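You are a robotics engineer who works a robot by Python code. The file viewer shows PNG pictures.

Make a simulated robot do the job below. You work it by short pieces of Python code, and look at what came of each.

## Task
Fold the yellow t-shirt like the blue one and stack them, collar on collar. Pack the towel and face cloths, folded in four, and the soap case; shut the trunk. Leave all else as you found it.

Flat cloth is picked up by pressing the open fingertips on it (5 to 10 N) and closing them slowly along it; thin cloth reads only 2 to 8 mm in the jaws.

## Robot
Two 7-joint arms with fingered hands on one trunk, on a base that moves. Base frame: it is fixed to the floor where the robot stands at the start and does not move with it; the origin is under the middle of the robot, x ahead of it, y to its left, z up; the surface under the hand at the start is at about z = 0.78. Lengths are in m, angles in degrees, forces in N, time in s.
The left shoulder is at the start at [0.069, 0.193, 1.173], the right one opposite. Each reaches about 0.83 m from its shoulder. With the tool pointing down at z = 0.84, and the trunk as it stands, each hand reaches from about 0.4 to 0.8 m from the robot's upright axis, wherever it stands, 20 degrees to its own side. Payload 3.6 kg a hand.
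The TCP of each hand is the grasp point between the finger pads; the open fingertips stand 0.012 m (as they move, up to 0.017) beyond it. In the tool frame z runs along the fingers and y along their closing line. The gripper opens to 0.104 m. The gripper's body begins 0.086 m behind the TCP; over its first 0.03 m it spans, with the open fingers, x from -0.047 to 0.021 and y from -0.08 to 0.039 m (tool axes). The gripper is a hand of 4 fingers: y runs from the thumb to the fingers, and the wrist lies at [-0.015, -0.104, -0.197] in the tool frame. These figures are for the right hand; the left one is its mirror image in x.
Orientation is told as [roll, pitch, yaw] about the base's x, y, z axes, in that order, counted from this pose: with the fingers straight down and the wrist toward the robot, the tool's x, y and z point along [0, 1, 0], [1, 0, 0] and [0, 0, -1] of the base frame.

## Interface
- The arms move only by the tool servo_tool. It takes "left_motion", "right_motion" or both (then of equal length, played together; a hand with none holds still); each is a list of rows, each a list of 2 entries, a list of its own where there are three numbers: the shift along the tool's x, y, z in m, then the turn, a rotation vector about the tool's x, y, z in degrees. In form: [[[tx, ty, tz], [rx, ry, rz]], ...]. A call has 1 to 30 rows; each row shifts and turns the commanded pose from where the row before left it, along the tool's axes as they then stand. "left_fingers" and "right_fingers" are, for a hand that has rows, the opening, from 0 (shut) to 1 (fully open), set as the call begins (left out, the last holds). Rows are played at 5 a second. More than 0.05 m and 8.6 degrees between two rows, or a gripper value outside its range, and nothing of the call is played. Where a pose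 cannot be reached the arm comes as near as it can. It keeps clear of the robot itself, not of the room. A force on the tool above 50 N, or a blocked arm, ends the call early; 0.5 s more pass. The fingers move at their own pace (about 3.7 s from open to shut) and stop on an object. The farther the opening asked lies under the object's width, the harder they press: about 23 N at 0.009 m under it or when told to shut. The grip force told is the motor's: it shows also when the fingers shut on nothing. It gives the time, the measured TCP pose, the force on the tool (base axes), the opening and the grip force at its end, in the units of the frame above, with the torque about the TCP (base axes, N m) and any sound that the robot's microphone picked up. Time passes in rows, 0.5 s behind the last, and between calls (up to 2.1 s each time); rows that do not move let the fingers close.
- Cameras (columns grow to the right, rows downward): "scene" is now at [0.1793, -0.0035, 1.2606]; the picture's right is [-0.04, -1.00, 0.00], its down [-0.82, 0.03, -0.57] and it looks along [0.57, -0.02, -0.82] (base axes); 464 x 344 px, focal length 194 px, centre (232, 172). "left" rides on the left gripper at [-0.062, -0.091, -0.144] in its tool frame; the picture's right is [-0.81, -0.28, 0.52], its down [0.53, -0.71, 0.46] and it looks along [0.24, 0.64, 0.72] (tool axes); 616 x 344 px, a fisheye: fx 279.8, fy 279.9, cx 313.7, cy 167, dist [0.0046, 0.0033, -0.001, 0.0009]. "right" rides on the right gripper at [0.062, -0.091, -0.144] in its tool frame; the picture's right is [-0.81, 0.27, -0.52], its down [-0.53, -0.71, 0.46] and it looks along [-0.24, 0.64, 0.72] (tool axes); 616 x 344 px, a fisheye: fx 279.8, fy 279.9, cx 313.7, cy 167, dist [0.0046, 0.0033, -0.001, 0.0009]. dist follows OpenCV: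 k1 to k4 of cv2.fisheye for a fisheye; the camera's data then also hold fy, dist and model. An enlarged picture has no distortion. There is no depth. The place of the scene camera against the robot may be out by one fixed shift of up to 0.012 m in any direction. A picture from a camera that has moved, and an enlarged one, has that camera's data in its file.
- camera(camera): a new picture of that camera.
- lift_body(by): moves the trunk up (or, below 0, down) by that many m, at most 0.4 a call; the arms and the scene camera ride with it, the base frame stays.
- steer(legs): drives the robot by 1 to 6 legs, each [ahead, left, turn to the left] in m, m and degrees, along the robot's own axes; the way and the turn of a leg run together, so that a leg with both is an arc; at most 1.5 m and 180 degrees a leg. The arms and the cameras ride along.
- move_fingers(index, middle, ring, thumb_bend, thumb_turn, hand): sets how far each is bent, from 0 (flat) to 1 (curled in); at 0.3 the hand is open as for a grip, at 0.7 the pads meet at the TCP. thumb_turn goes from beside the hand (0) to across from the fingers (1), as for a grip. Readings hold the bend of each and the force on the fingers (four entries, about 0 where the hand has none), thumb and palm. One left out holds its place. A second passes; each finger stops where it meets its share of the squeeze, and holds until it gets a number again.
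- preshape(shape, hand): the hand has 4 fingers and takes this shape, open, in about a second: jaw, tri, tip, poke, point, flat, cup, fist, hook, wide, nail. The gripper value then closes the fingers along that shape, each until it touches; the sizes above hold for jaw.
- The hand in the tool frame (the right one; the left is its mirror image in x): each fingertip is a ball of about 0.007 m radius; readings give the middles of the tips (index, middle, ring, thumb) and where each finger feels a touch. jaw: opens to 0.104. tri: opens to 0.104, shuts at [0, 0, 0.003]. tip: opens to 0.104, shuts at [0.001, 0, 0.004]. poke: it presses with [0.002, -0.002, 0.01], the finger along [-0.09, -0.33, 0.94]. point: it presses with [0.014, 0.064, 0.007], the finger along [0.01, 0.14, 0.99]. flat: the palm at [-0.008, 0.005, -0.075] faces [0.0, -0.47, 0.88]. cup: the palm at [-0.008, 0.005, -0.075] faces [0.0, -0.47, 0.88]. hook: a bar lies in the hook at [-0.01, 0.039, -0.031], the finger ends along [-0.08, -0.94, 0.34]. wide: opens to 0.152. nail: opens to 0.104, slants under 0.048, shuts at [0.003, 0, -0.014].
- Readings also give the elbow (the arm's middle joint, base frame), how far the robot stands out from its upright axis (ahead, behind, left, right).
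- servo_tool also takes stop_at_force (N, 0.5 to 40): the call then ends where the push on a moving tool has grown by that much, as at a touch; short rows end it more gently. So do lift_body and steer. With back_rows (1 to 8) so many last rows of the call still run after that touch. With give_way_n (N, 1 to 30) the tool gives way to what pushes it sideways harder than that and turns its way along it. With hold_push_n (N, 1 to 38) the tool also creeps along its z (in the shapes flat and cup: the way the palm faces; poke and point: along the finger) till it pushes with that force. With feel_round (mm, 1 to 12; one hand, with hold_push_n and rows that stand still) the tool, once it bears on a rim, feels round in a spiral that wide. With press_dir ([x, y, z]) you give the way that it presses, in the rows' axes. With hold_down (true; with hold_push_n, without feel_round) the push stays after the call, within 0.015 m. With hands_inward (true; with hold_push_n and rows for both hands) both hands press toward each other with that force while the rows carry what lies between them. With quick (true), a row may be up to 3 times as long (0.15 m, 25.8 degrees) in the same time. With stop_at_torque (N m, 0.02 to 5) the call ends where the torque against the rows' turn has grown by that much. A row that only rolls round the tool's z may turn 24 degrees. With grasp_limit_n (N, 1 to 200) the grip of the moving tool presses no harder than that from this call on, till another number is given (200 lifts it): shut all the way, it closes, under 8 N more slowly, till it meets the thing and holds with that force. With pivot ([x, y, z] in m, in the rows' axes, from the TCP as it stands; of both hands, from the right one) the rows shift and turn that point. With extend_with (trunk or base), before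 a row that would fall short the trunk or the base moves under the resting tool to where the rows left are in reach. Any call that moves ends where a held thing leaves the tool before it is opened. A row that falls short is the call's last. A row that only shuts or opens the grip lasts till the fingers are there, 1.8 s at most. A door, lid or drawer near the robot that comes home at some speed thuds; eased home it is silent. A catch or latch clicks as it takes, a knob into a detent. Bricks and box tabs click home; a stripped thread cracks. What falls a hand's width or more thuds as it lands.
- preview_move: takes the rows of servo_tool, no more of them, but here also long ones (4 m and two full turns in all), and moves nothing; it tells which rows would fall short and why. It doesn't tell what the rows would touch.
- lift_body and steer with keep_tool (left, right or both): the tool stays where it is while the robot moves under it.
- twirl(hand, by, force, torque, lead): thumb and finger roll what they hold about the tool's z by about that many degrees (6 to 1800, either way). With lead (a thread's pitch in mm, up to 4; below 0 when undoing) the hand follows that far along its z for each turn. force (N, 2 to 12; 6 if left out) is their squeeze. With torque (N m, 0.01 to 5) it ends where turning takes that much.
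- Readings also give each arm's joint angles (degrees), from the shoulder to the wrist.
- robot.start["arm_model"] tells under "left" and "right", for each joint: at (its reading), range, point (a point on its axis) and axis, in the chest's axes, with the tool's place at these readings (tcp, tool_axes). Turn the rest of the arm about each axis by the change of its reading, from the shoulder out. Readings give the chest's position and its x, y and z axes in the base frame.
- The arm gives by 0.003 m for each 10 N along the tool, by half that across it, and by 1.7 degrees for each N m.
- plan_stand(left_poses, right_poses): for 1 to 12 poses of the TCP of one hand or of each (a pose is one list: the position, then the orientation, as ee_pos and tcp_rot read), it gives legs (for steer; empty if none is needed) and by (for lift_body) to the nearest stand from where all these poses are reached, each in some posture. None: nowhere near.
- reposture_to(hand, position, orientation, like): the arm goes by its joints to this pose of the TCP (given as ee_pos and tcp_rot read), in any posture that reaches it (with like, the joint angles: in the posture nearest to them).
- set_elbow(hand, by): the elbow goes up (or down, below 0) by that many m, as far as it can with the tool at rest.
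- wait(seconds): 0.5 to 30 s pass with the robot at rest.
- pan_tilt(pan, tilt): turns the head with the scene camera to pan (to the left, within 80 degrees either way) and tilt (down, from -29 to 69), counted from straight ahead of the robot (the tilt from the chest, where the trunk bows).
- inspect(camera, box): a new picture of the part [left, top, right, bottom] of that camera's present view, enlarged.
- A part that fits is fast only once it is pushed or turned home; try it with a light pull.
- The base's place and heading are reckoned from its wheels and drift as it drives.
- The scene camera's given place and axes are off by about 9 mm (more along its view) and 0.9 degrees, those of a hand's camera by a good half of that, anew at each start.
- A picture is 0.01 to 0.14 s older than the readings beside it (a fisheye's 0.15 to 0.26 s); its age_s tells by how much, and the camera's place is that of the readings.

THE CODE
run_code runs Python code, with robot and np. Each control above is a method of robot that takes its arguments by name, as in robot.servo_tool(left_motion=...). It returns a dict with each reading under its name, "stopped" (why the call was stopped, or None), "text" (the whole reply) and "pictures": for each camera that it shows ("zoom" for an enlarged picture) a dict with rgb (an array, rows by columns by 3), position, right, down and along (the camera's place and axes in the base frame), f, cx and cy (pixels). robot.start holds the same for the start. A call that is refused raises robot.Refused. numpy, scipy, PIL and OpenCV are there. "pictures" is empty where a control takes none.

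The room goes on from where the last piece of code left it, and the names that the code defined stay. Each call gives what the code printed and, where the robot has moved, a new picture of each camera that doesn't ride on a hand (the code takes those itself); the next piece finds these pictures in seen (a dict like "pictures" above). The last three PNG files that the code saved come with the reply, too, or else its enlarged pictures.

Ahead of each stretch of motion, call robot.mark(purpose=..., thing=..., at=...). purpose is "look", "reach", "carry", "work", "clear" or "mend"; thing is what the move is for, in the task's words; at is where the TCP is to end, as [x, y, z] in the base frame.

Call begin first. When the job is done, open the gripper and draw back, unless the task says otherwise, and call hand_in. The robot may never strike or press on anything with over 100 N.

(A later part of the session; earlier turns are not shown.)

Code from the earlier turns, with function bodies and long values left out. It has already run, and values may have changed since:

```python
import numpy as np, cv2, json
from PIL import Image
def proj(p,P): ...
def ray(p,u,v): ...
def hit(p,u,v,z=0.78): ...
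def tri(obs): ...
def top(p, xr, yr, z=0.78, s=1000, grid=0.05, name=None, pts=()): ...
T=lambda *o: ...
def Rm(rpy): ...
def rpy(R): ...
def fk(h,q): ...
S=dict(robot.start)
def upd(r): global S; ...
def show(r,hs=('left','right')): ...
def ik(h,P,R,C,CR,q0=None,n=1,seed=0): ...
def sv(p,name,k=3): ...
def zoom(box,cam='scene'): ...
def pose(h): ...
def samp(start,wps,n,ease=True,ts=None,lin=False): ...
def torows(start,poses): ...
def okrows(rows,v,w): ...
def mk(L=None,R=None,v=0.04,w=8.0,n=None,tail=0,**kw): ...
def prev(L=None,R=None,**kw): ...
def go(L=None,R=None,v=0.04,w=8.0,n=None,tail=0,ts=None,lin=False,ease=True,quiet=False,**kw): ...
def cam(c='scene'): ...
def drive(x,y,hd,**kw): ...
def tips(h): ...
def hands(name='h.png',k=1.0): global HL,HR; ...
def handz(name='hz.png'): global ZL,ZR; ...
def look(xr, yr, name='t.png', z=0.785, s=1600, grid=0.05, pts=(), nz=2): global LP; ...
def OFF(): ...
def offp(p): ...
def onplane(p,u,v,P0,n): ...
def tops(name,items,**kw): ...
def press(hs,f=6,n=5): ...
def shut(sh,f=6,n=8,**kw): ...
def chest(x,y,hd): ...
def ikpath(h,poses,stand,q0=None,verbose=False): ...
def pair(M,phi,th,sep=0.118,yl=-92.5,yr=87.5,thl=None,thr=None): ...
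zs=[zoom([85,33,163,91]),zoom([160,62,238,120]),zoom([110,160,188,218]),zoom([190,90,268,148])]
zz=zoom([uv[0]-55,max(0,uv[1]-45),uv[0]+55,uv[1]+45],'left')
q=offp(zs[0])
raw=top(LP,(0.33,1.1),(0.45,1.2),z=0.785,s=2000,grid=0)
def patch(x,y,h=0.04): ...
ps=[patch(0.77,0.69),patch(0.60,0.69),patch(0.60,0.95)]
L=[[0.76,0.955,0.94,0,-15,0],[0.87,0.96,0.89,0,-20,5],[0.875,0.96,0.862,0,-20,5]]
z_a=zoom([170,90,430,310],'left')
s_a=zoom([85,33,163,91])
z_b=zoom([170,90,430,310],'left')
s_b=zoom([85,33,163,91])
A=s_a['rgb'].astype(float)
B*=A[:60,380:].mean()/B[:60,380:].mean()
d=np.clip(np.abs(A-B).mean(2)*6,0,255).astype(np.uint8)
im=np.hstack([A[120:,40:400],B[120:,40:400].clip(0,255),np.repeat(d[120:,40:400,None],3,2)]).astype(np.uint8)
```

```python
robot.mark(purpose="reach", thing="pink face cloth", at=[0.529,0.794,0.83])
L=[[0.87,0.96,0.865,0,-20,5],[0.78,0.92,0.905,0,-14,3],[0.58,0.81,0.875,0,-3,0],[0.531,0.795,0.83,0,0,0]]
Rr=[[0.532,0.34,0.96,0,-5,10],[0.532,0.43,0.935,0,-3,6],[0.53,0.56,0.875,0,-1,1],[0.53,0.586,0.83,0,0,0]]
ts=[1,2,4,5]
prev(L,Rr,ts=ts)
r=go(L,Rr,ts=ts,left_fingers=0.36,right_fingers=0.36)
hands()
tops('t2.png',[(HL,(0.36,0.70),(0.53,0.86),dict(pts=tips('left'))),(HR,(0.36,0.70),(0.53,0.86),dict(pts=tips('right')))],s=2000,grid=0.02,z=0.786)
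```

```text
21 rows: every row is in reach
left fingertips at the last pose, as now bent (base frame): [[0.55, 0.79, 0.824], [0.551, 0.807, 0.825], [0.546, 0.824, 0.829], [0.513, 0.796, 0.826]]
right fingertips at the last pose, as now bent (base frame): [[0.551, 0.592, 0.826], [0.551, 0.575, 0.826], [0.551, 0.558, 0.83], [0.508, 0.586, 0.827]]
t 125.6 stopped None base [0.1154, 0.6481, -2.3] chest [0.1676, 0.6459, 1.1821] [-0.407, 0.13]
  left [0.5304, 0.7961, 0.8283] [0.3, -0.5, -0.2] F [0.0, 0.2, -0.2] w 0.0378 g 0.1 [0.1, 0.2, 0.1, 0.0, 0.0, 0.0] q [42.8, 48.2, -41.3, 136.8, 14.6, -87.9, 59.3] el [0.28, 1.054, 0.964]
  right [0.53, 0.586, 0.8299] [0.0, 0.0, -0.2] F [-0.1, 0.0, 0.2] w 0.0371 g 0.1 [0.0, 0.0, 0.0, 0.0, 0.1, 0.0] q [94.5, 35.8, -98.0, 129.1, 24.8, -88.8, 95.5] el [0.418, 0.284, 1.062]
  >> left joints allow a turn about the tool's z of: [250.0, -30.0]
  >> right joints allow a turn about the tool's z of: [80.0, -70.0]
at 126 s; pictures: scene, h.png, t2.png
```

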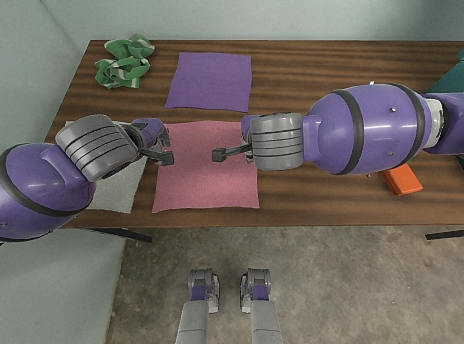

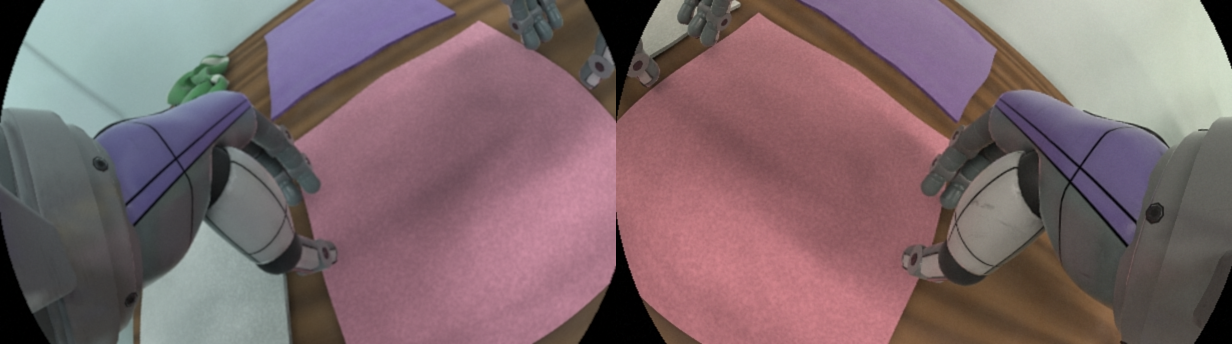

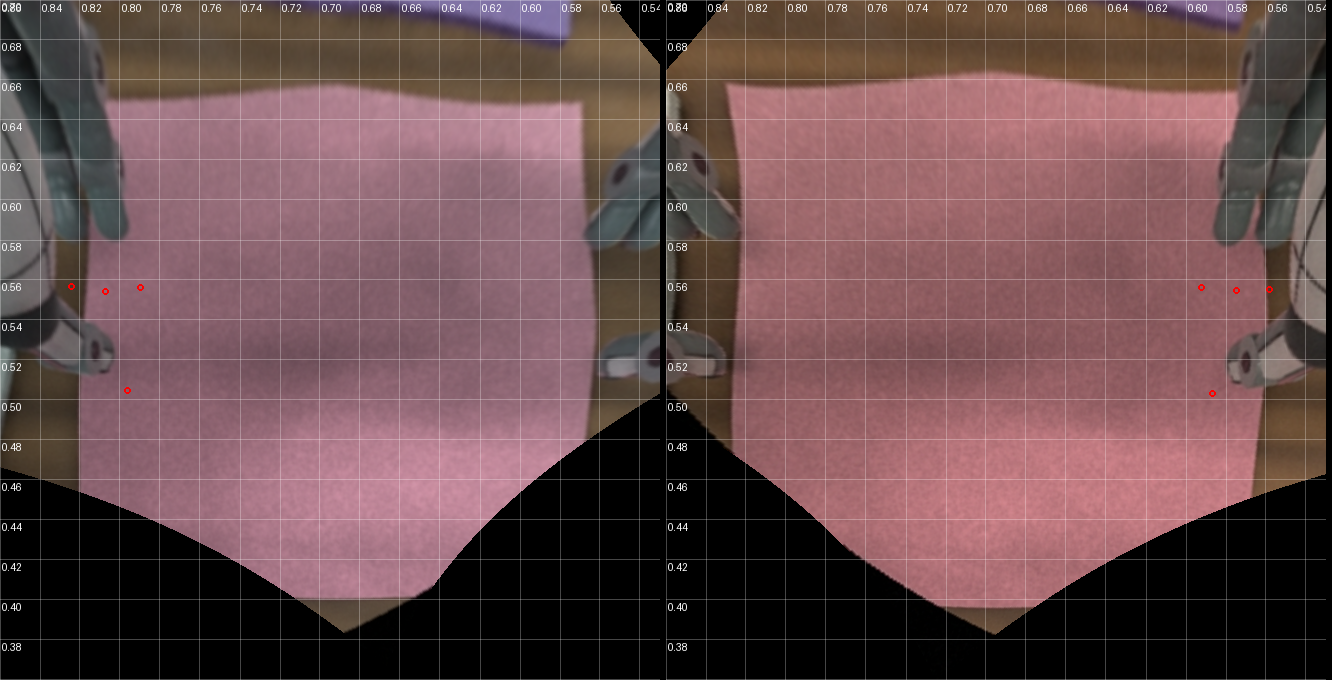

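```python
robot.mark(purpose="reach", thing="pink face cloth", at=[0.527,0.791,0.794])
r=go([[0.527,0.791,0.802,0,0,0]],[[0.526,0.592,0.802,0,0,0]],v=0.012,quiet=True)
r=press(['left','right'],f=6,n=5)
robot.mark(purpose="work", thing="pink face cloth, fold in half", at=[0.525,0.791,0.945])
r=shut(dict(left=0.0,right=0.0),f=6,n=9)
handz('hz0.png')
r=go([[0.526,0.791,0.84,0,0,0],[0.525,0.791,0.945,0,8,0]],[[0.525,0.592,0.84,0,0,0],[0.524,0.592,0.945,0,8,0]],v=0.022)
hands()
sv(zoom([120,60,300,200]),'z.png',2)
```

```text
t 128.2 stopped None base [0.1154, 0.6481, -2.3] chest [0.1669, 0.6457, 1.1825] [-0.407, 0.13]
  left [0.5267, 0.7902, 0.7942] [-0.2, 0.2, 0.3] F [-0.1, 0.5, 7.0] w 0.0381 g 0.0 [0.0, 0.0, 0.0, 0.0, 0.0, 0.1] q [39.5, 46.5, -43.4, 132.7, 10.2, -83.4, 60.2] el [0.269, 1.047, 0.953]
  right [0.526, 0.5927, 0.7941] [0.0, -0.1, 0.3] F [-0.1, -1.0, 7.4] w 0.0378 g 0.1 [0.1, 0.0, 0.0, 0.1, 0.1, 0.0] q [91.0, 33.9, -101.3, 125.0, 19.4, -85.9, 96.9] el [0.414, 0.293, 1.045]
  >> left joints allow a turn about the tool's z of: [250.0, -40.0]
  >> right joints allow a turn about the tool's z of: [80.0, -70.0]
t 132.3 stopped None base [0.1155, 0.6481, -2.3] chest [0.1669, 0.6458, 1.1824] [-0.407, 0.13]
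  left [0.527, 0.79, 0.7953] [-0.3, 0.3, 0.3] F [-0.2, -0.1, 6.3] w 0.0 g 23.3 [0.1, 0.1, 0.0, 0.0, 0.0, 0.0] q [39.7, 46.5, -43.3, 132.7, 10.5, -83.6, 60.1] el [0.27, 1.047, 0.953]
  right [0.5253, 0.593, 0.7947] [0.1, -0.1, 0.4] F [-0.6, 0.9, 6.5] w 0.0 g 22.8 [0.0, 0.0, 0.1, 0.0, 0.0, 0.2] q [91.0, 34.0, -101.2, 125.3, 19.4, -85.9, 96.9] el [0.414, 0.292, 1.044]
  >> left joints allow a turn about the tool's z of: [250.0, -40.0]
  >> right joints allow a turn about the tool's z of: [80.0, -70.0]
[[[-0.0064, 0.0041, 0.0046], [0.0112, 0.0044, 0.0032], [0.0275, 0.0003, 0.0001], [0.0002, -0.0107, 0.0042]], [[0.0058, 0.0033, 0.0052], [-0.0125, 0.003, 0.005], [-0.0281, -0.0004, 0.0003], [-0.0001, -0.0104, 0.0038]]]
t 134.6 stopped None base [0.1155, 0.6481, -2.3] chest [0.1675, 0.6459, 1.1827] [-0.407, 0.13]
  left [0.5242, 0.7913, 0.943] [0.2, 8.0, -0.1] F [0.2, -2.5, -0.1] w 0.0 g 23.1 [0.0, 0.0, 0.0, 0.0, 0.0, 0.0] q [66.6, 45.8, -37.3, 140.6, 44.7, -111.3, 62.7] el [0.364, 1.042, 1.009]
  right [0.5246, 0.592, 0.9427] [0.1, 7.9, -0.3] F [0.0, 2.4, -0.1] w 0.0 g 23.0 [0.0, 0.0, 0.0, 0.1, 0.0, 0.1] q [106.1, 34.5, -82.8, 131.9, 53.9, -98.0, 90.6] el [0.44, 0.289, 1.122]
  >> left joints allow a turn about the tool's z of: [240.0, -90.0]
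  >> right joints allow a turn about the tool's z of: [120.0, -250.0]
at 135 s; pictures: scene, hz0.png, h.png, z.png
```

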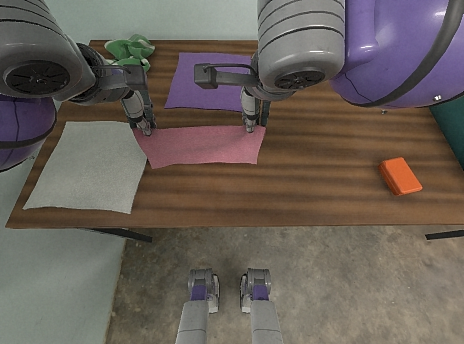

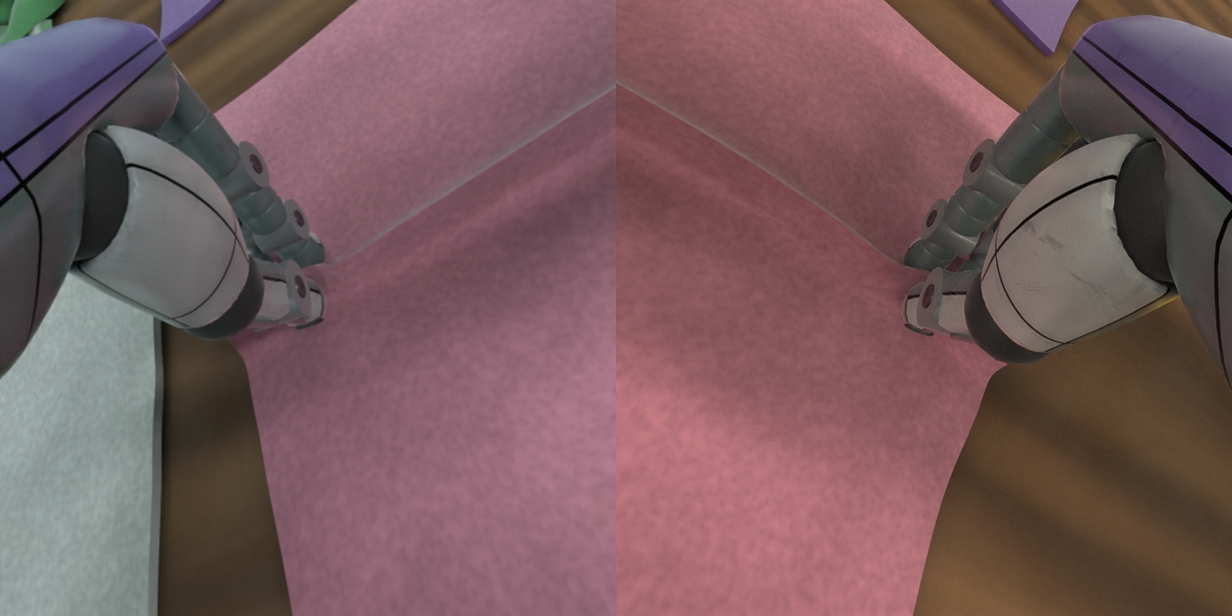

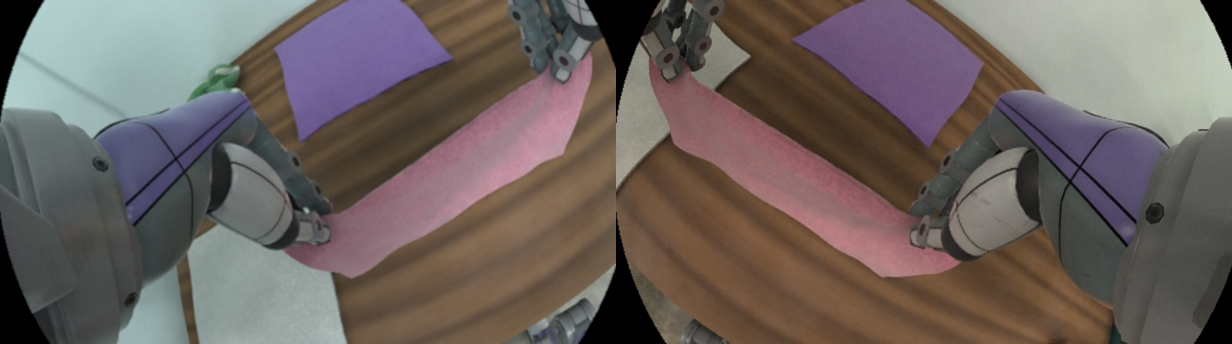

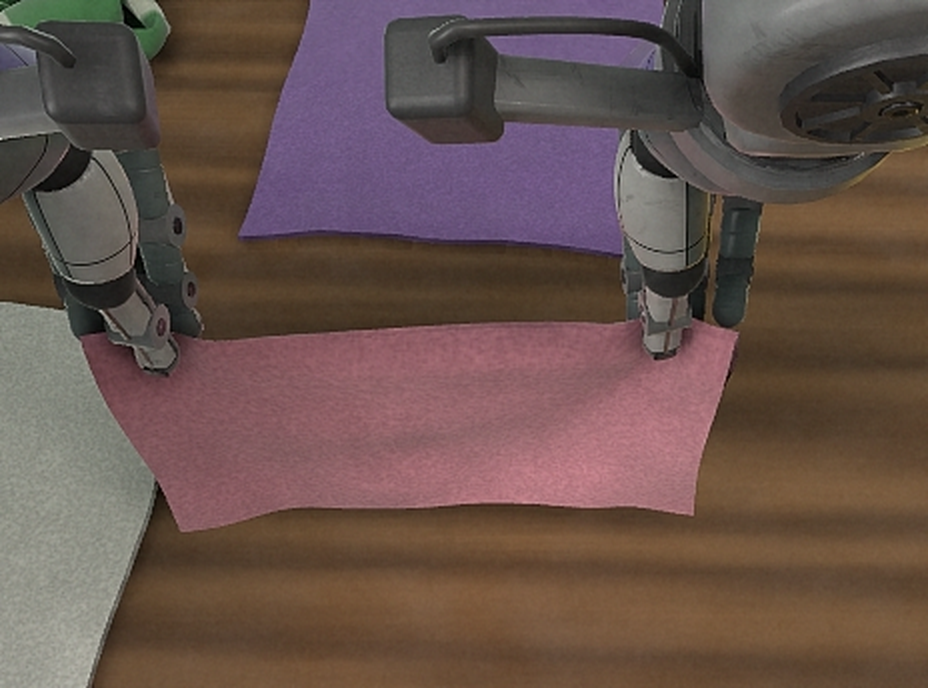

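```python
def two(M,u,sep,yl,yr,pl,pr):
    u=np.array([np.cos(np.radians(u)),np.sin(np.radians(u)),0]); M=np.array(M,float)
    return list(M+u*sep/2)+[0,pl,yl], list(M-u*sep/2)+[0,pr,yr]
def go2(ps,**kw): return go([p[0] for p in ps],[p[1] for p in ps],**kw)
def prev2(ps,**kw): return prev([p[0] for p in ps],[p[1] for p in ps],**kw)
ps=[two([x,0.6915,z],90,0.197,0,0,p,p) for x,z,p in [(0.527,0.912,10),(0.556,0.882,14),(0.60,0.84,18),(0.642,0.804,20)]]
robot.mark(purpose="work", thing="pink face cloth, fold in half", at=[0.642,0.79,0.804])
r=go2(ps,v=0.018)
handz('hz0.png')
robot.mark(purpose="clear", thing="pink face cloth", at=[0.64,0.79,0.86])
r=go2([two([0.646,0.6915,0.810],90,0.197,0,0,20,20)],n=5,left_fingers=0.36,right_fingers=0.36,quiet=True)
r=go2([two([0.646,0.6915,0.835],90,0.197,0,0,18,18),two([0.62,0.6915,0.875],85,0.25,-25,25,6,6)],v=0.025)
hands()
_=look((0.42,0.74),(0.52,0.88),z=0.79,s=2000,grid=0.02)
```

```text
t 138.7 stopped None base [0.1155, 0.6481, -2.3] chest [0.1674, 0.6458, 1.1828] [-0.407, 0.13]
  left [0.643, 0.7895, 0.8033] [0.1, 19.9, 0.0] F [0.3, -0.8, 0.3] w 0.0 g 23.0 [0.0, 0.0, 0.0, 0.0, 0.1, 0.0] q [69.9, 35.0, -48.5, 95.7, 40.9, -88.6, 44.1] el [0.394, 0.991, 0.988]
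  right [0.6411, 0.5925, 0.8031] [-0.3, 20.1, 0.1] F [-0.4, 1.3, 0.9] w 0.0 g 22.9 [0.0, 0.0, 0.0, 0.1, 0.0, 0.1] q [97.1, 24.1, -88.1, 87.2, 56.0, -75.2, 64.5] el [0.451, 0.341, 1.07]
  >> left joints allow a turn about the tool's z of: [110.0, -110.0]
  >> right joints allow a turn about the tool's z of: [90.0, -100.0]
t 142.0 stopped None base [0.1154, 0.6481, -2.3] chest [0.1675, 0.6459, 1.1829] [-0.407, 0.13]
  left [0.6308, 0.8167, 0.8756] [-0.2, 6.2, -24.8] F [0.1, -0.2, 0.1] w 0.0371 g 0.0 [0.0, 0.0, 0.1, 0.1, 0.1, 0.1] q [67.7, 50.5, -43.1, 112.7, 52.0, -76.1, 23.7] el [0.356, 1.059, 1.024]
  right [0.6086, 0.5677, 0.8751] [0.0, 6.2, 24.5] F [0.1, 0.5, 0.3] w 0.0385 g 0.0 [0.0, 0.1, 0.1, 0.0, 0.0, 0.0] q [101.0, 41.2, -87.0, 113.2, 52.0, -66.6, 50.6] el [0.414, 0.26, 1.102]
  >> left joints allow a turn about the tool's z of: [180.0, -150.0]
  >> right joints allow a turn about the tool's z of: [140.0, -190.0]
at 142 s; pictures: scene, hz0.png, h.png, t.png
```

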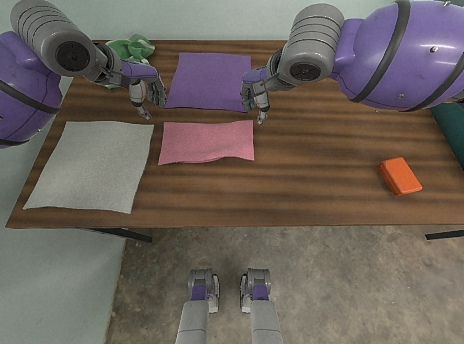

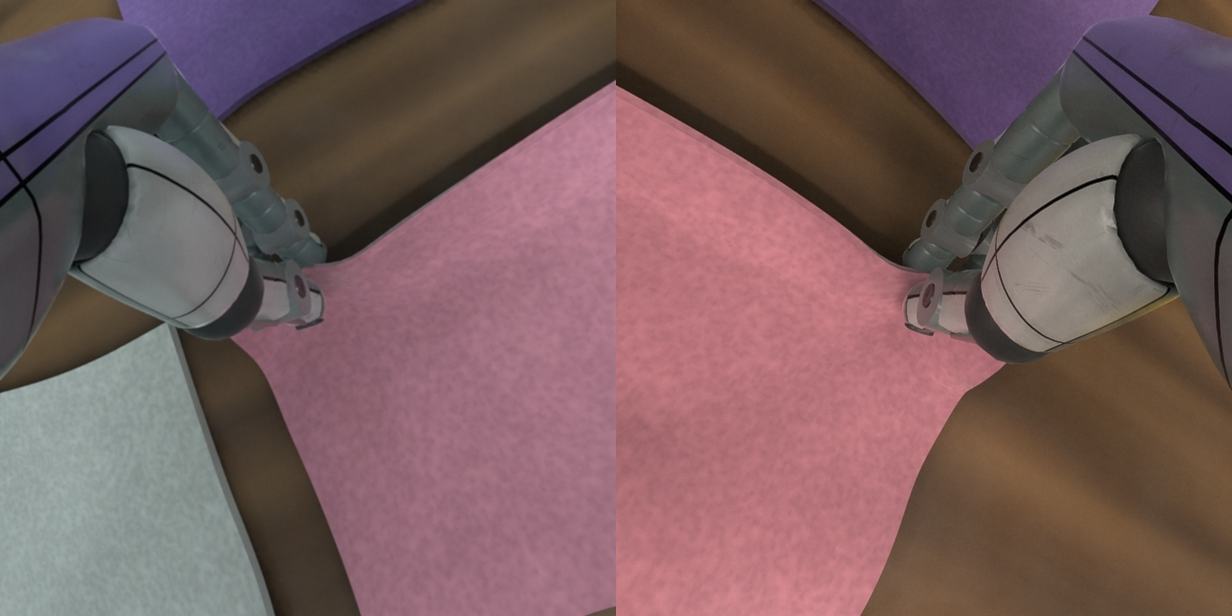

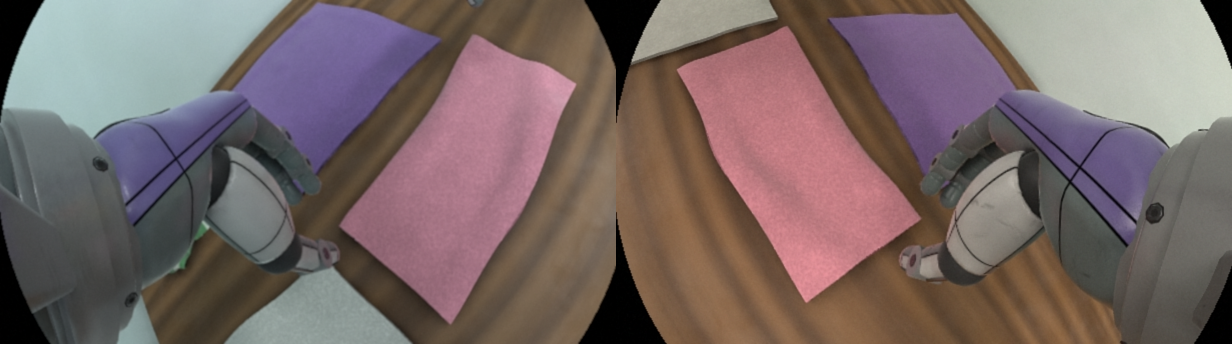

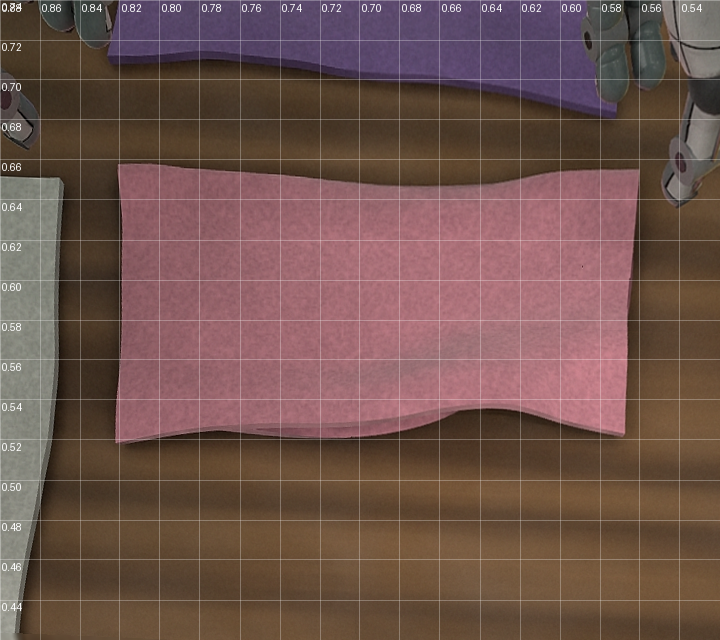

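```python
L=[[0.635,0.75,0.865,0,0,-70],[0.633,0.695,0.84,0,0,-90],[0.632,0.693,0.806,0,0,-90]]
Rr=[[0.555,0.63,0.865,0,0,70],[0.543,0.691,0.84,0,0,90],[0.542,0.693,0.806,0,0,90]]
ts=[1.6,2.8,3.6]
prev(L,Rr,ts=ts,v=0.03)
```

```text
15 rows: every row is in reach
left fingertips at the last pose, as now bent (base frame): [[0.627, 0.666, 0.802], [0.644, 0.666, 0.802], [0.66, 0.666, 0.806], [0.633, 0.719, 0.802]]
right fingertips at the last pose, as now bent (base frame): [[0.535, 0.718, 0.802], [0.552, 0.718, 0.802], [0.568, 0.718, 0.806], [0.542, 0.665, 0.803]]
at 142 s; pictures: scene
```

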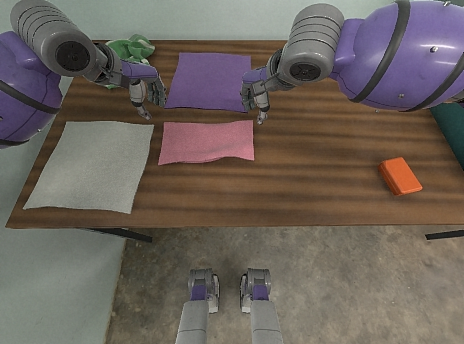

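```python
robot.mark(purpose="reach", thing="pink face cloth", at=[0.632,0.693,0.797])
r=go(L,Rr,ts=ts,v=0.03,left_fingers=0.41,right_fingers=0.41)
r=press(['left','right'],f=7,n=5)
robot.mark(purpose="work", thing="pink face cloth, fold in four", at=[0.632,0.693,0.87])
r=shut(dict(left=0.0,right=0.0),f=7,n=9)
handz('hz0.png')
r=go([[0.631,0.693,0.865,0,0,-90]],[[0.542,0.693,0.865,0,0,90]],v=0.016)
handz()
sv(zoom([140,70,280,190]),'z.png',2)
```

```text
t 145.5 stopped None base [0.1155, 0.6481, -2.3] chest [0.1676, 0.6458, 1.1826] [-0.407, 0.13]
  left [0.6329, 0.693, 0.8056] [0.0, 0.0, -90.2] F [0.1, -0.1, -0.1] w 0.0409 g 0.1 [0.0, 0.1, 0.1, 0.1, 0.0, 0.0] q [74.2, 30.5, -52.2, 83.2, 81.1, -71.9, -53.0] el [0.414, 0.967, 0.993]
  right [0.5417, 0.6922, 0.8055] [0.0, 0.1, 90.2] F [-0.1, 0.3, 0.5] w 0.042 g 0.1 [0.0, 0.0, 0.1, 0.0, 0.0, 0.1] q [97.1, 26.4, -95.0, 98.2, 84.6, -44.5, -25.4] el [0.446, 0.329, 1.068]
  >> left joints allow a turn about the tool's z of: [120.0, -80.0]
  >> right joints allow a turn about the tool's z of: [130.0, -80.0]
t 146.9 stopped None base [0.1155, 0.6481, -2.3] chest [0.1668, 0.6458, 1.1827] [-0.407, 0.13]
  left [0.6329, 0.692, 0.7972] [0.2, -0.1, -90.2] F [-0.3, 1.2, 6.6] w 0.0416 g 0.2 [0.0, 0.1, 0.0, 0.0, 0.1, 0.0] q [73.5, 30.0, -52.4, 82.0, 80.8, -71.0, -54.2] el [0.413, 0.965, 0.99]
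  right [0.5415, 0.6925, 0.7978] [-0.1, 0.1, 90.1] F [-0.1, -0.7, 5.4] w 0.0416 g 0.0 [0.1, 0.0, 0.0, 0.0, 0.0, 0.1] q [96.2, 26.1, -95.2, 97.2, 84.2, -43.9, -26.1] el [0.444, 0.331, 1.063]
  >> left joints allow a turn about the tool's z of: [120.0, -80.0]
  >> right joints allow a turn about the tool's z of: [120.0, -80.0]
t 151.2 stopped None base [0.1155, 0.6481, -2.3] chest [0.1667, 0.6458, 1.1827] [-0.407, 0.13]
  left [0.6322, 0.6918, 0.7978] [0.2, -0.2, -90.2] F [-0.2, -0.1, 7.7] w 0.0 g 22.8 [0.0, 0.0, 0.0, 0.0, 0.1, 0.0] q [73.4, 30.1, -52.3, 82.3, 80.8, -71.0, -54.0] el [0.412, 0.965, 0.99]
  right [0.5418, 0.6935, 0.7983] [-0.2, 0.0, 90.1] F [0.0, 0.9, 7.6] w 0.0 g 23.4 [0.0, 0.0, 0.0, 0.1, 0.0, 0.0] q [96.1, 26.0, -95.1, 97.2, 84.1, -43.9, -26.1] el [0.4449, 0.331, 1.063]
  >> left joints allow a turn about the tool's z of: [120.0, -80.0]
  >> right joints allow a turn about the tool's z of: [120.0, -80.0]
[[[-0.0062, 0.0054, 0.0038], [0.0111, 0.0018, 0.0041], [0.0275, 0.0005, 0.0003], [-0.001, -0.0116, 0.0029]], [[0.0065, 0.0008, 0.0046], [-0.0102, 0.0025, 0.0054], [-0.0278, -0.0004, 0.0008], [-0.0012, -0.0146, 0.0027]]]
t 152.9 stopped None base [0.1155, 0.6481, -2.3] chest [0.1676, 0.6458, 1.1826] [-0.407, 0.13]
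  left [0.6315, 0.6938, 0.8621] [-0.4, 0.1, -89.7] F [0.2, 0.0, -0.2] w 0.0 g 23.5 [0.0, 0.0, 0.0, 0.0, 0.0, 0.1] q [78.0, 32.0, -50.0, 88.7, 82.7, -77.2, -46.4] el [0.423, 0.975, 1.011]
  right [0.542, 0.6917, 0.8614] [0.0, 0.1, 90.1] F [-0.1, 0.4, 0.1] w 0.0 g 22.4 [0.0, 0.0, 0.1, 0.0, 0.1, 0.0] q [101.6, 28.0, -91.1, 103.2, 86.9, -49.9, -21.5] el [0.45, 0.321, 1.092]
  >> left joints allow a turn about the tool's z of: [130.0, -80.0]
  >> right joints allow a turn about the tool's z of: [130.0, -80.0]
at 153 s; pictures: scene, hz0.png, hz.png, z.png
```

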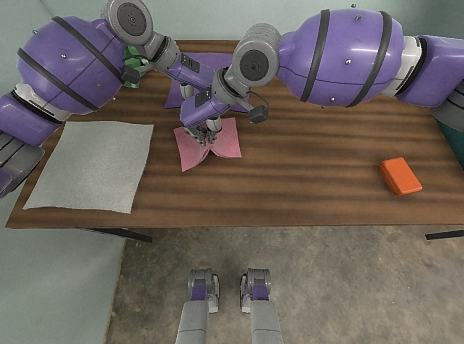

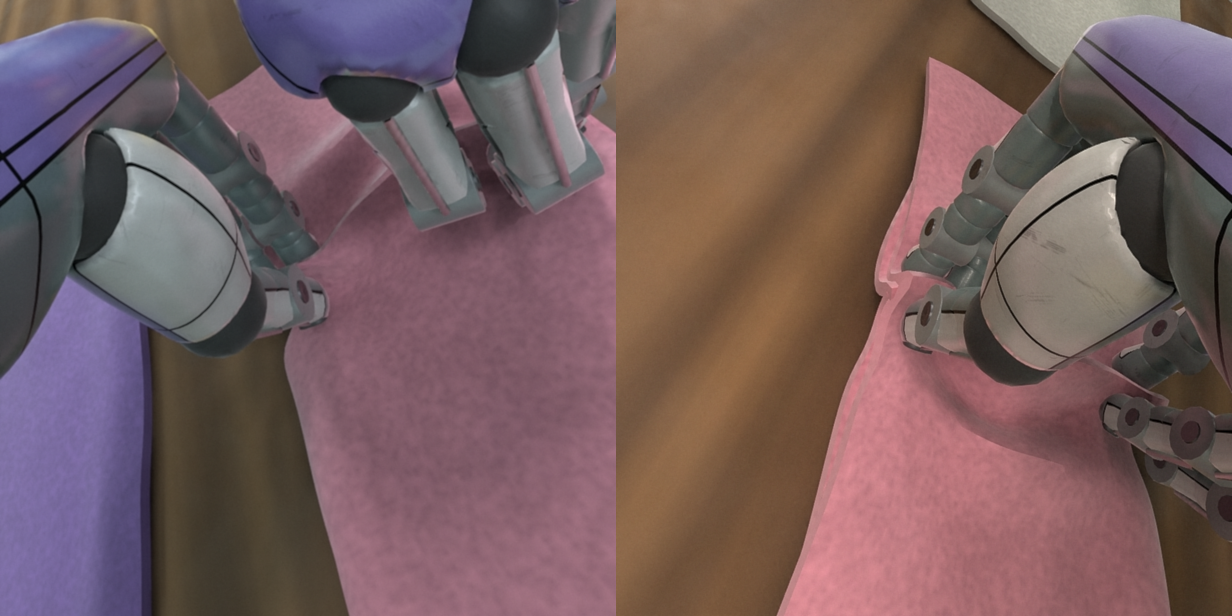

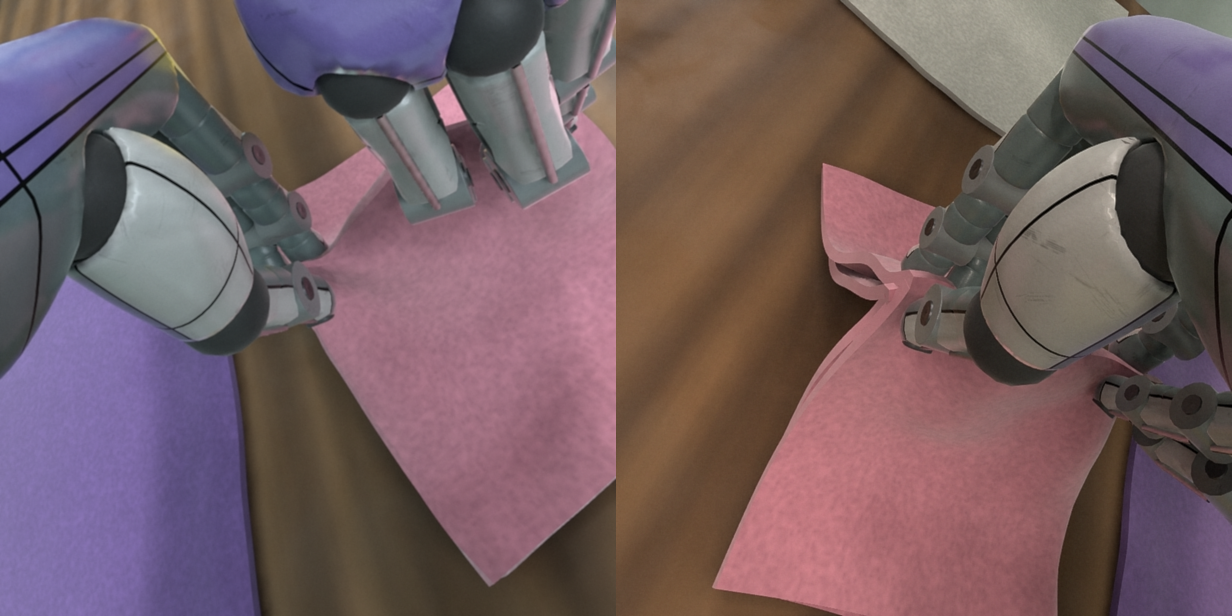

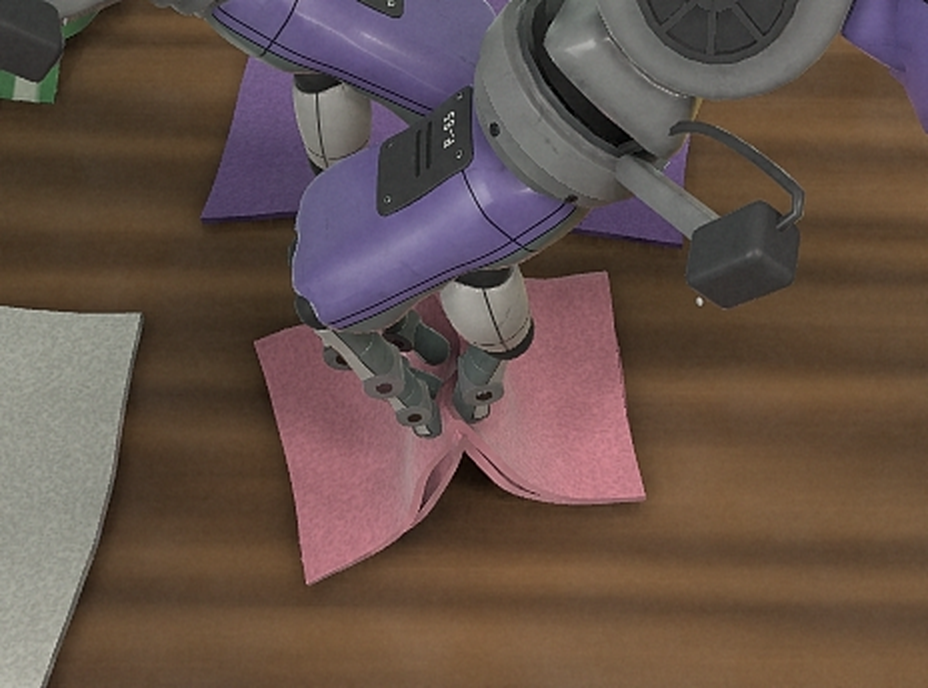

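```python
robot.mark(purpose="carry", thing="pink face cloth", at=[0.62,-0.36,1.055])
ps=[two([0.587,0.69,0.95],0,0.089,-90,90,0,0),two([0.588,0.655,1.055],-2.3,0.089,-92.3,87.7,-3,3)]
prev2(ps,v=0.03)
r=go2(ps,v=0.03)
sv(zoom([150,20,310,170]),'z.png',2)
r=drive(0.10,-0.37,-2.3)
_=look((0.36,0.78),(-0.58,0.05),z=0.786,s=1600,grid=0.05)
hands()
```

```text
9 rows: every row is in reach
left fingertips at the last pose, as now bent (base frame): [[0.624, 0.649, 1.05], [0.639, 0.651, 1.049], [0.659, 0.652, 1.054], [0.629, 0.665, 1.05]]
right fingertips at the last pose, as now bent (base frame): [[0.538, 0.657, 1.051], [0.554, 0.658, 1.05], [0.572, 0.654, 1.055], [0.545, 0.641, 1.053]]
t 155.3 stopped None base [0.1154, 0.6481, -2.3] chest [0.1676, 0.6457, 1.183] [-0.407, 0.13]
  left [0.6319, 0.6531, 1.0541] [0.0, -3.0, -92.3] F [-0.1, 0.1, -0.3] w 0.0 g 22.9 [0.1, 0.0, 0.0, 0.1, 0.1, 0.0] q [97.6, 25.3, -44.4, 88.9, 92.1, -91.7, -32.9] el [0.477, 0.941, 1.093]
  right [0.5446, 0.6559, 1.055] [0.1, 3.0, 87.7] F [-0.3, 0.3, -0.1] w 0.0 g 23.0 [0.1, 0.0, 0.0, 0.1, 0.0, 0.0] q [122.3, 32.4, -80.1, 107.4, 106.0, -67.6, -14.9] el [0.449, 0.299, 1.201]
  >> left joints allow a turn about the tool's z of: [120.0, -80.0]
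  >> right joints allow a turn about the tool's z of: [140.0, -80.0]
t 165.3 stopped None base [0.1016, -0.3602, -1.5] chest [0.154, -0.3623, 1.1831] [-0.407, 0.129]
  left [0.6187, -0.3494, 1.0544] [0.1, -3.1, -91.7] F [-0.3, -0.1, -0.3] w 0.0 g 23.2 [0.1, 0.1, 0.0, 0.1, 0.1, 0.1] q [97.6, 25.3, -44.4, 88.8, 92.1, -91.6, -33.0] el [0.461, -0.063, 1.093]
  right [0.5305, -0.3472, 1.0549] [0.2, 3.0, 88.4] F [-0.1, 0.2, -0.1] w 0.0 g 22.6 [0.0, 0.0, 0.1, 0.1, 0.0, 0.0] q [122.2, 32.4, -80.2, 107.4, 106.0, -67.5, -14.9] el [0.44, -0.706, 1.201]
at 168 s; pictures: scene, z.png, t.png, h.png
```

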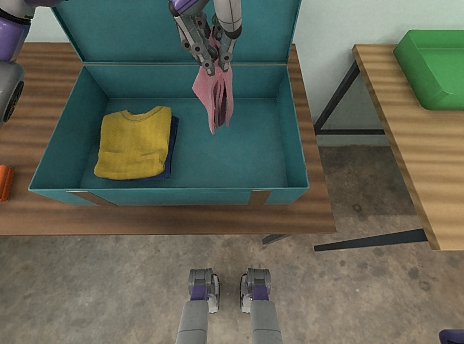

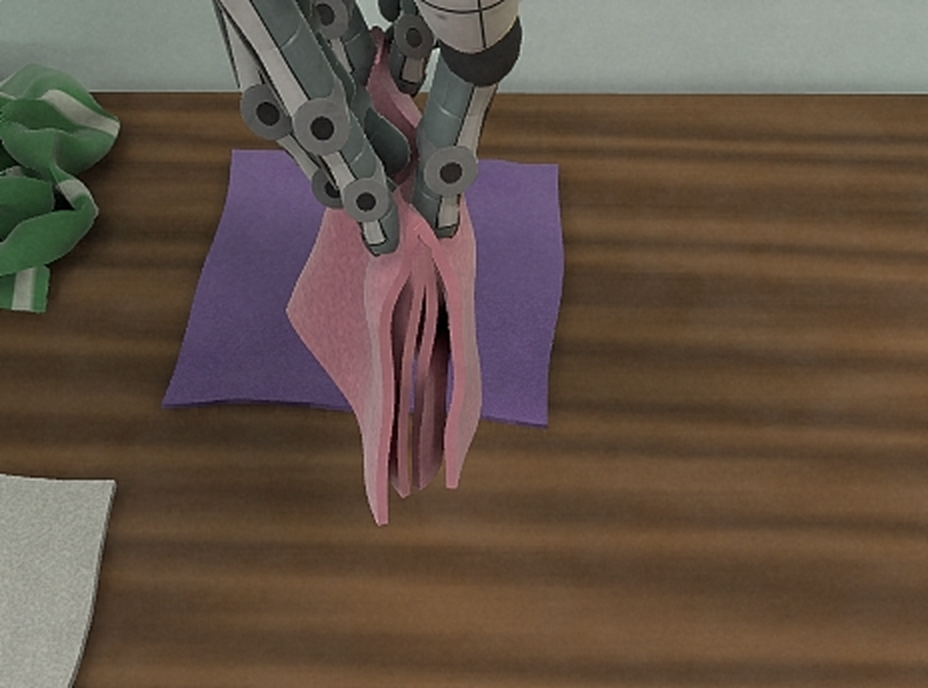

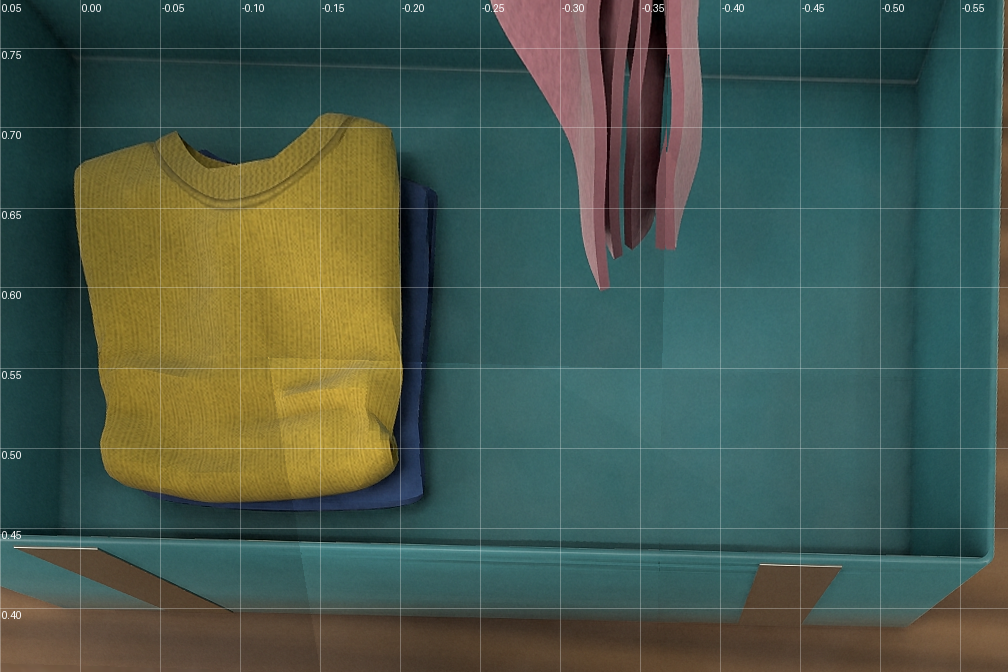

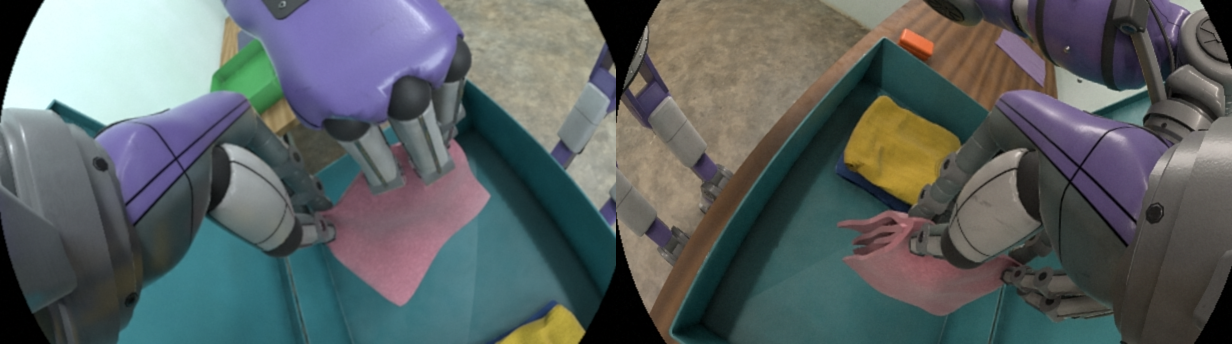

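```python
def lay_y(x,ys,zs,ls,a=-1.6,sep=0.089): return [two([x-(y+0.44)*np.tan(np.radians(a)),y,z],a,sep,a-90,a+90,-l,l) for y,z,l in zip(ys,zs,ls)]
ps=lay_y(0.603,[-0.44,-0.483,-0.487,-0.445,-0.40,-0.36],[1.0,0.94,0.912,0.893,0.85,0.816],[3,3,4,9,14,16])
prev2(ps,v=0.022)
robot.mark(purpose="carry", thing="pink face cloth", at=[0.65,-0.361,0.816])
r=go2(ps,v=0.022)
handz()
sv(zoom([160,60,320,190]),'z.png',2)
```

```text
26 rows: every row is in reach
left fingertips at the last pose, as now bent (base frame): [[0.642, -0.366, 0.813], [0.657, -0.365, 0.811], [0.677, -0.362, 0.815], [0.646, -0.35, 0.809]]
right fingertips at the last pose, as now bent (base frame): [[0.555, -0.358, 0.812], [0.571, -0.358, 0.811], [0.589, -0.36, 0.816], [0.561, -0.374, 0.816]]
t 173.3 stopped None base [0.1016, -0.3603, -1.5] chest [0.1542, -0.3621, 1.1822] [-0.407, 0.129]
  left [0.65, -0.3605, 0.8161] [0.2, -15.9, -91.6] F [0.2, -0.5, 0.8] w 0.0 g 23.2 [0.1, 0.0, 0.0, 0.0, 0.0, 0.0] q [73.5, 21.5, -44.5, 68.1, 91.6, -70.3, -69.3] el [0.408, -0.081, 0.98]
  right [0.5606, -0.3589, 0.8159] [0.0, 15.7, 88.5] F [-0.1, 0.0, 0.4] w 0.0 g 23.1 [0.0, 0.0, 0.1, 0.1, 0.1, 0.1] q [102.2, 23.6, -94.6, 93.0, 82.7, -60.1, -21.5] el [0.45, -0.661, 1.091]
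  >> left joints allow a turn about the tool's z of: [50.0, -80.0]
  >> right joints allow a turn about the tool's z of: [120.0, -80.0]
at 173 s; pictures: scene, hz.png, z.png
```

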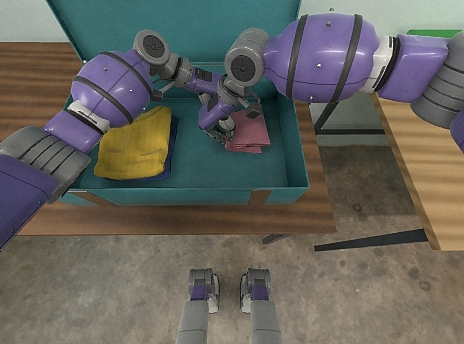

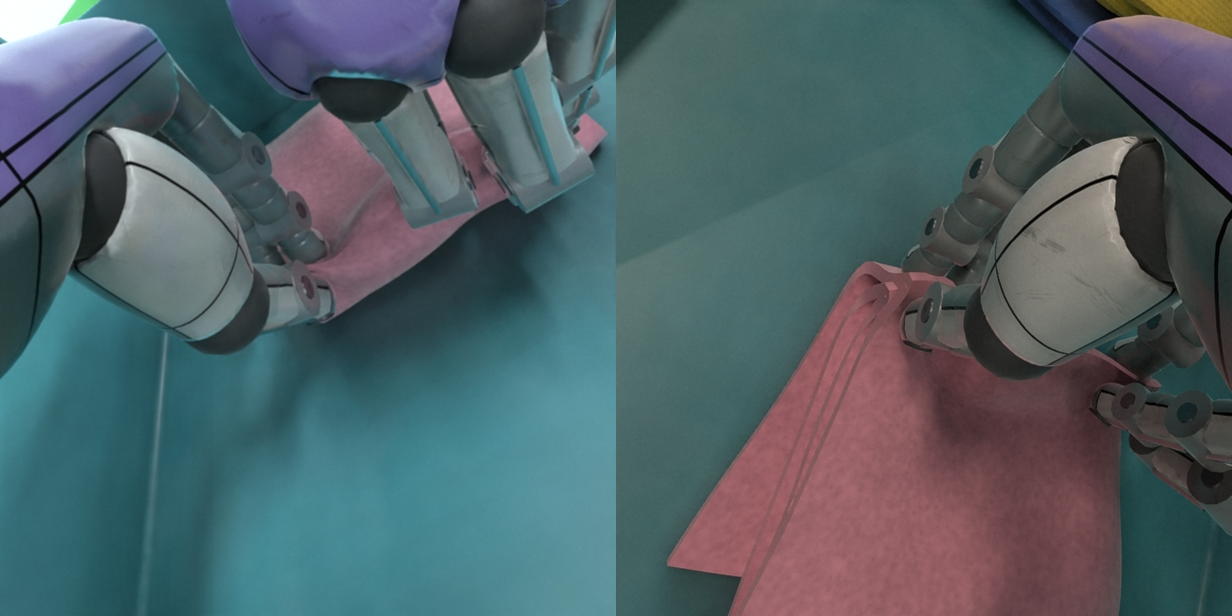

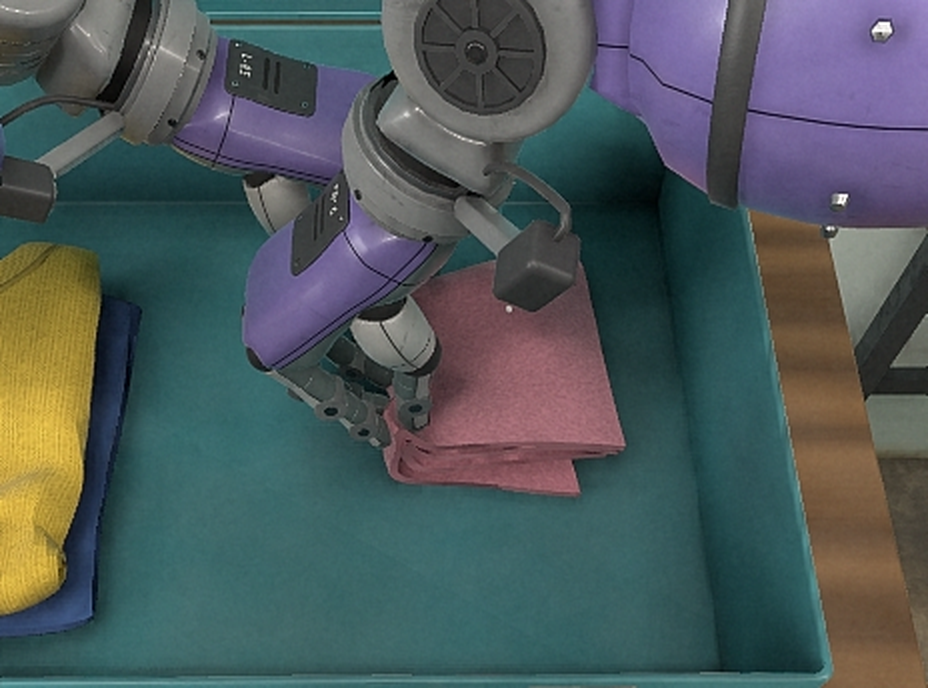

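```python
print(hit(offp(seen['scene']),263,153,0.79),hit(offp(seen['scene']),271,145,0.805))
robot.mark(purpose="clear", thing="pink face cloth", at=[0.62,-0.22,0.95])
r=go2(lay_y(0.603,[-0.357],[0.821],[16]),n=5,left_fingers=0.3,right_fingers=0.3,quiet=True)
r=go([[0.65,-0.355,0.86,0,-14,-91.6],[0.63,-0.29,0.935,0,-5,-70],[0.60,-0.22,0.955,0,0,-40]],[[0.561,-0.355,0.86,0,14,88.4],[0.555,-0.42,0.935,0,5,70],[0.56,-0.56,0.955,0,0,40]],v=0.04)
hands()
_=look((0.45,0.75),(-0.55,-0.28),z=0.80,s=2500,grid=0.02)
sv(zoom([200,85,300,165]),'z.png',2)
```

```text
[ 0.531  -0.4615  0.79  ] [ 0.5464 -0.4822  0.805 ]
t 177.8 stopped None base [0.1016, -0.3603, -1.5] chest [0.1541, -0.3621, 1.183] [-0.407, 0.129]
  left [0.5996, -0.2204, 0.9552] [0.1, -0.2, -39.7] F [-0.2, 0.1, 0.0] w 0.0322 g 0.0 [0.0, 0.0, 0.1, 0.0, 0.0, 0.0] q [74.2, 52.1, -39.9, 119.6, 64.2, -76.8, 13.7] el [0.349, 0.06, 1.048]
  right [0.5592, -0.5596, 0.9557] [0.2, 0.1, 40.0] F [-0.3, 0.2, 0.1] w 0.0318 g 0.1 [0.0, 0.0, 0.0, 0.0, 0.0, 0.0] q [106.6, 70.9, -81.4, 123.8, 78.0, -54.3, 13.6] el [0.286, -0.844, 1.153]
  >> left joints allow a turn about the tool's z of: [190.0, -140.0]
  >> right joints allow a turn about the tool's z of: [140.0, -190.0]
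at 178 s; pictures: scene, h.png, t.png, z.png
```

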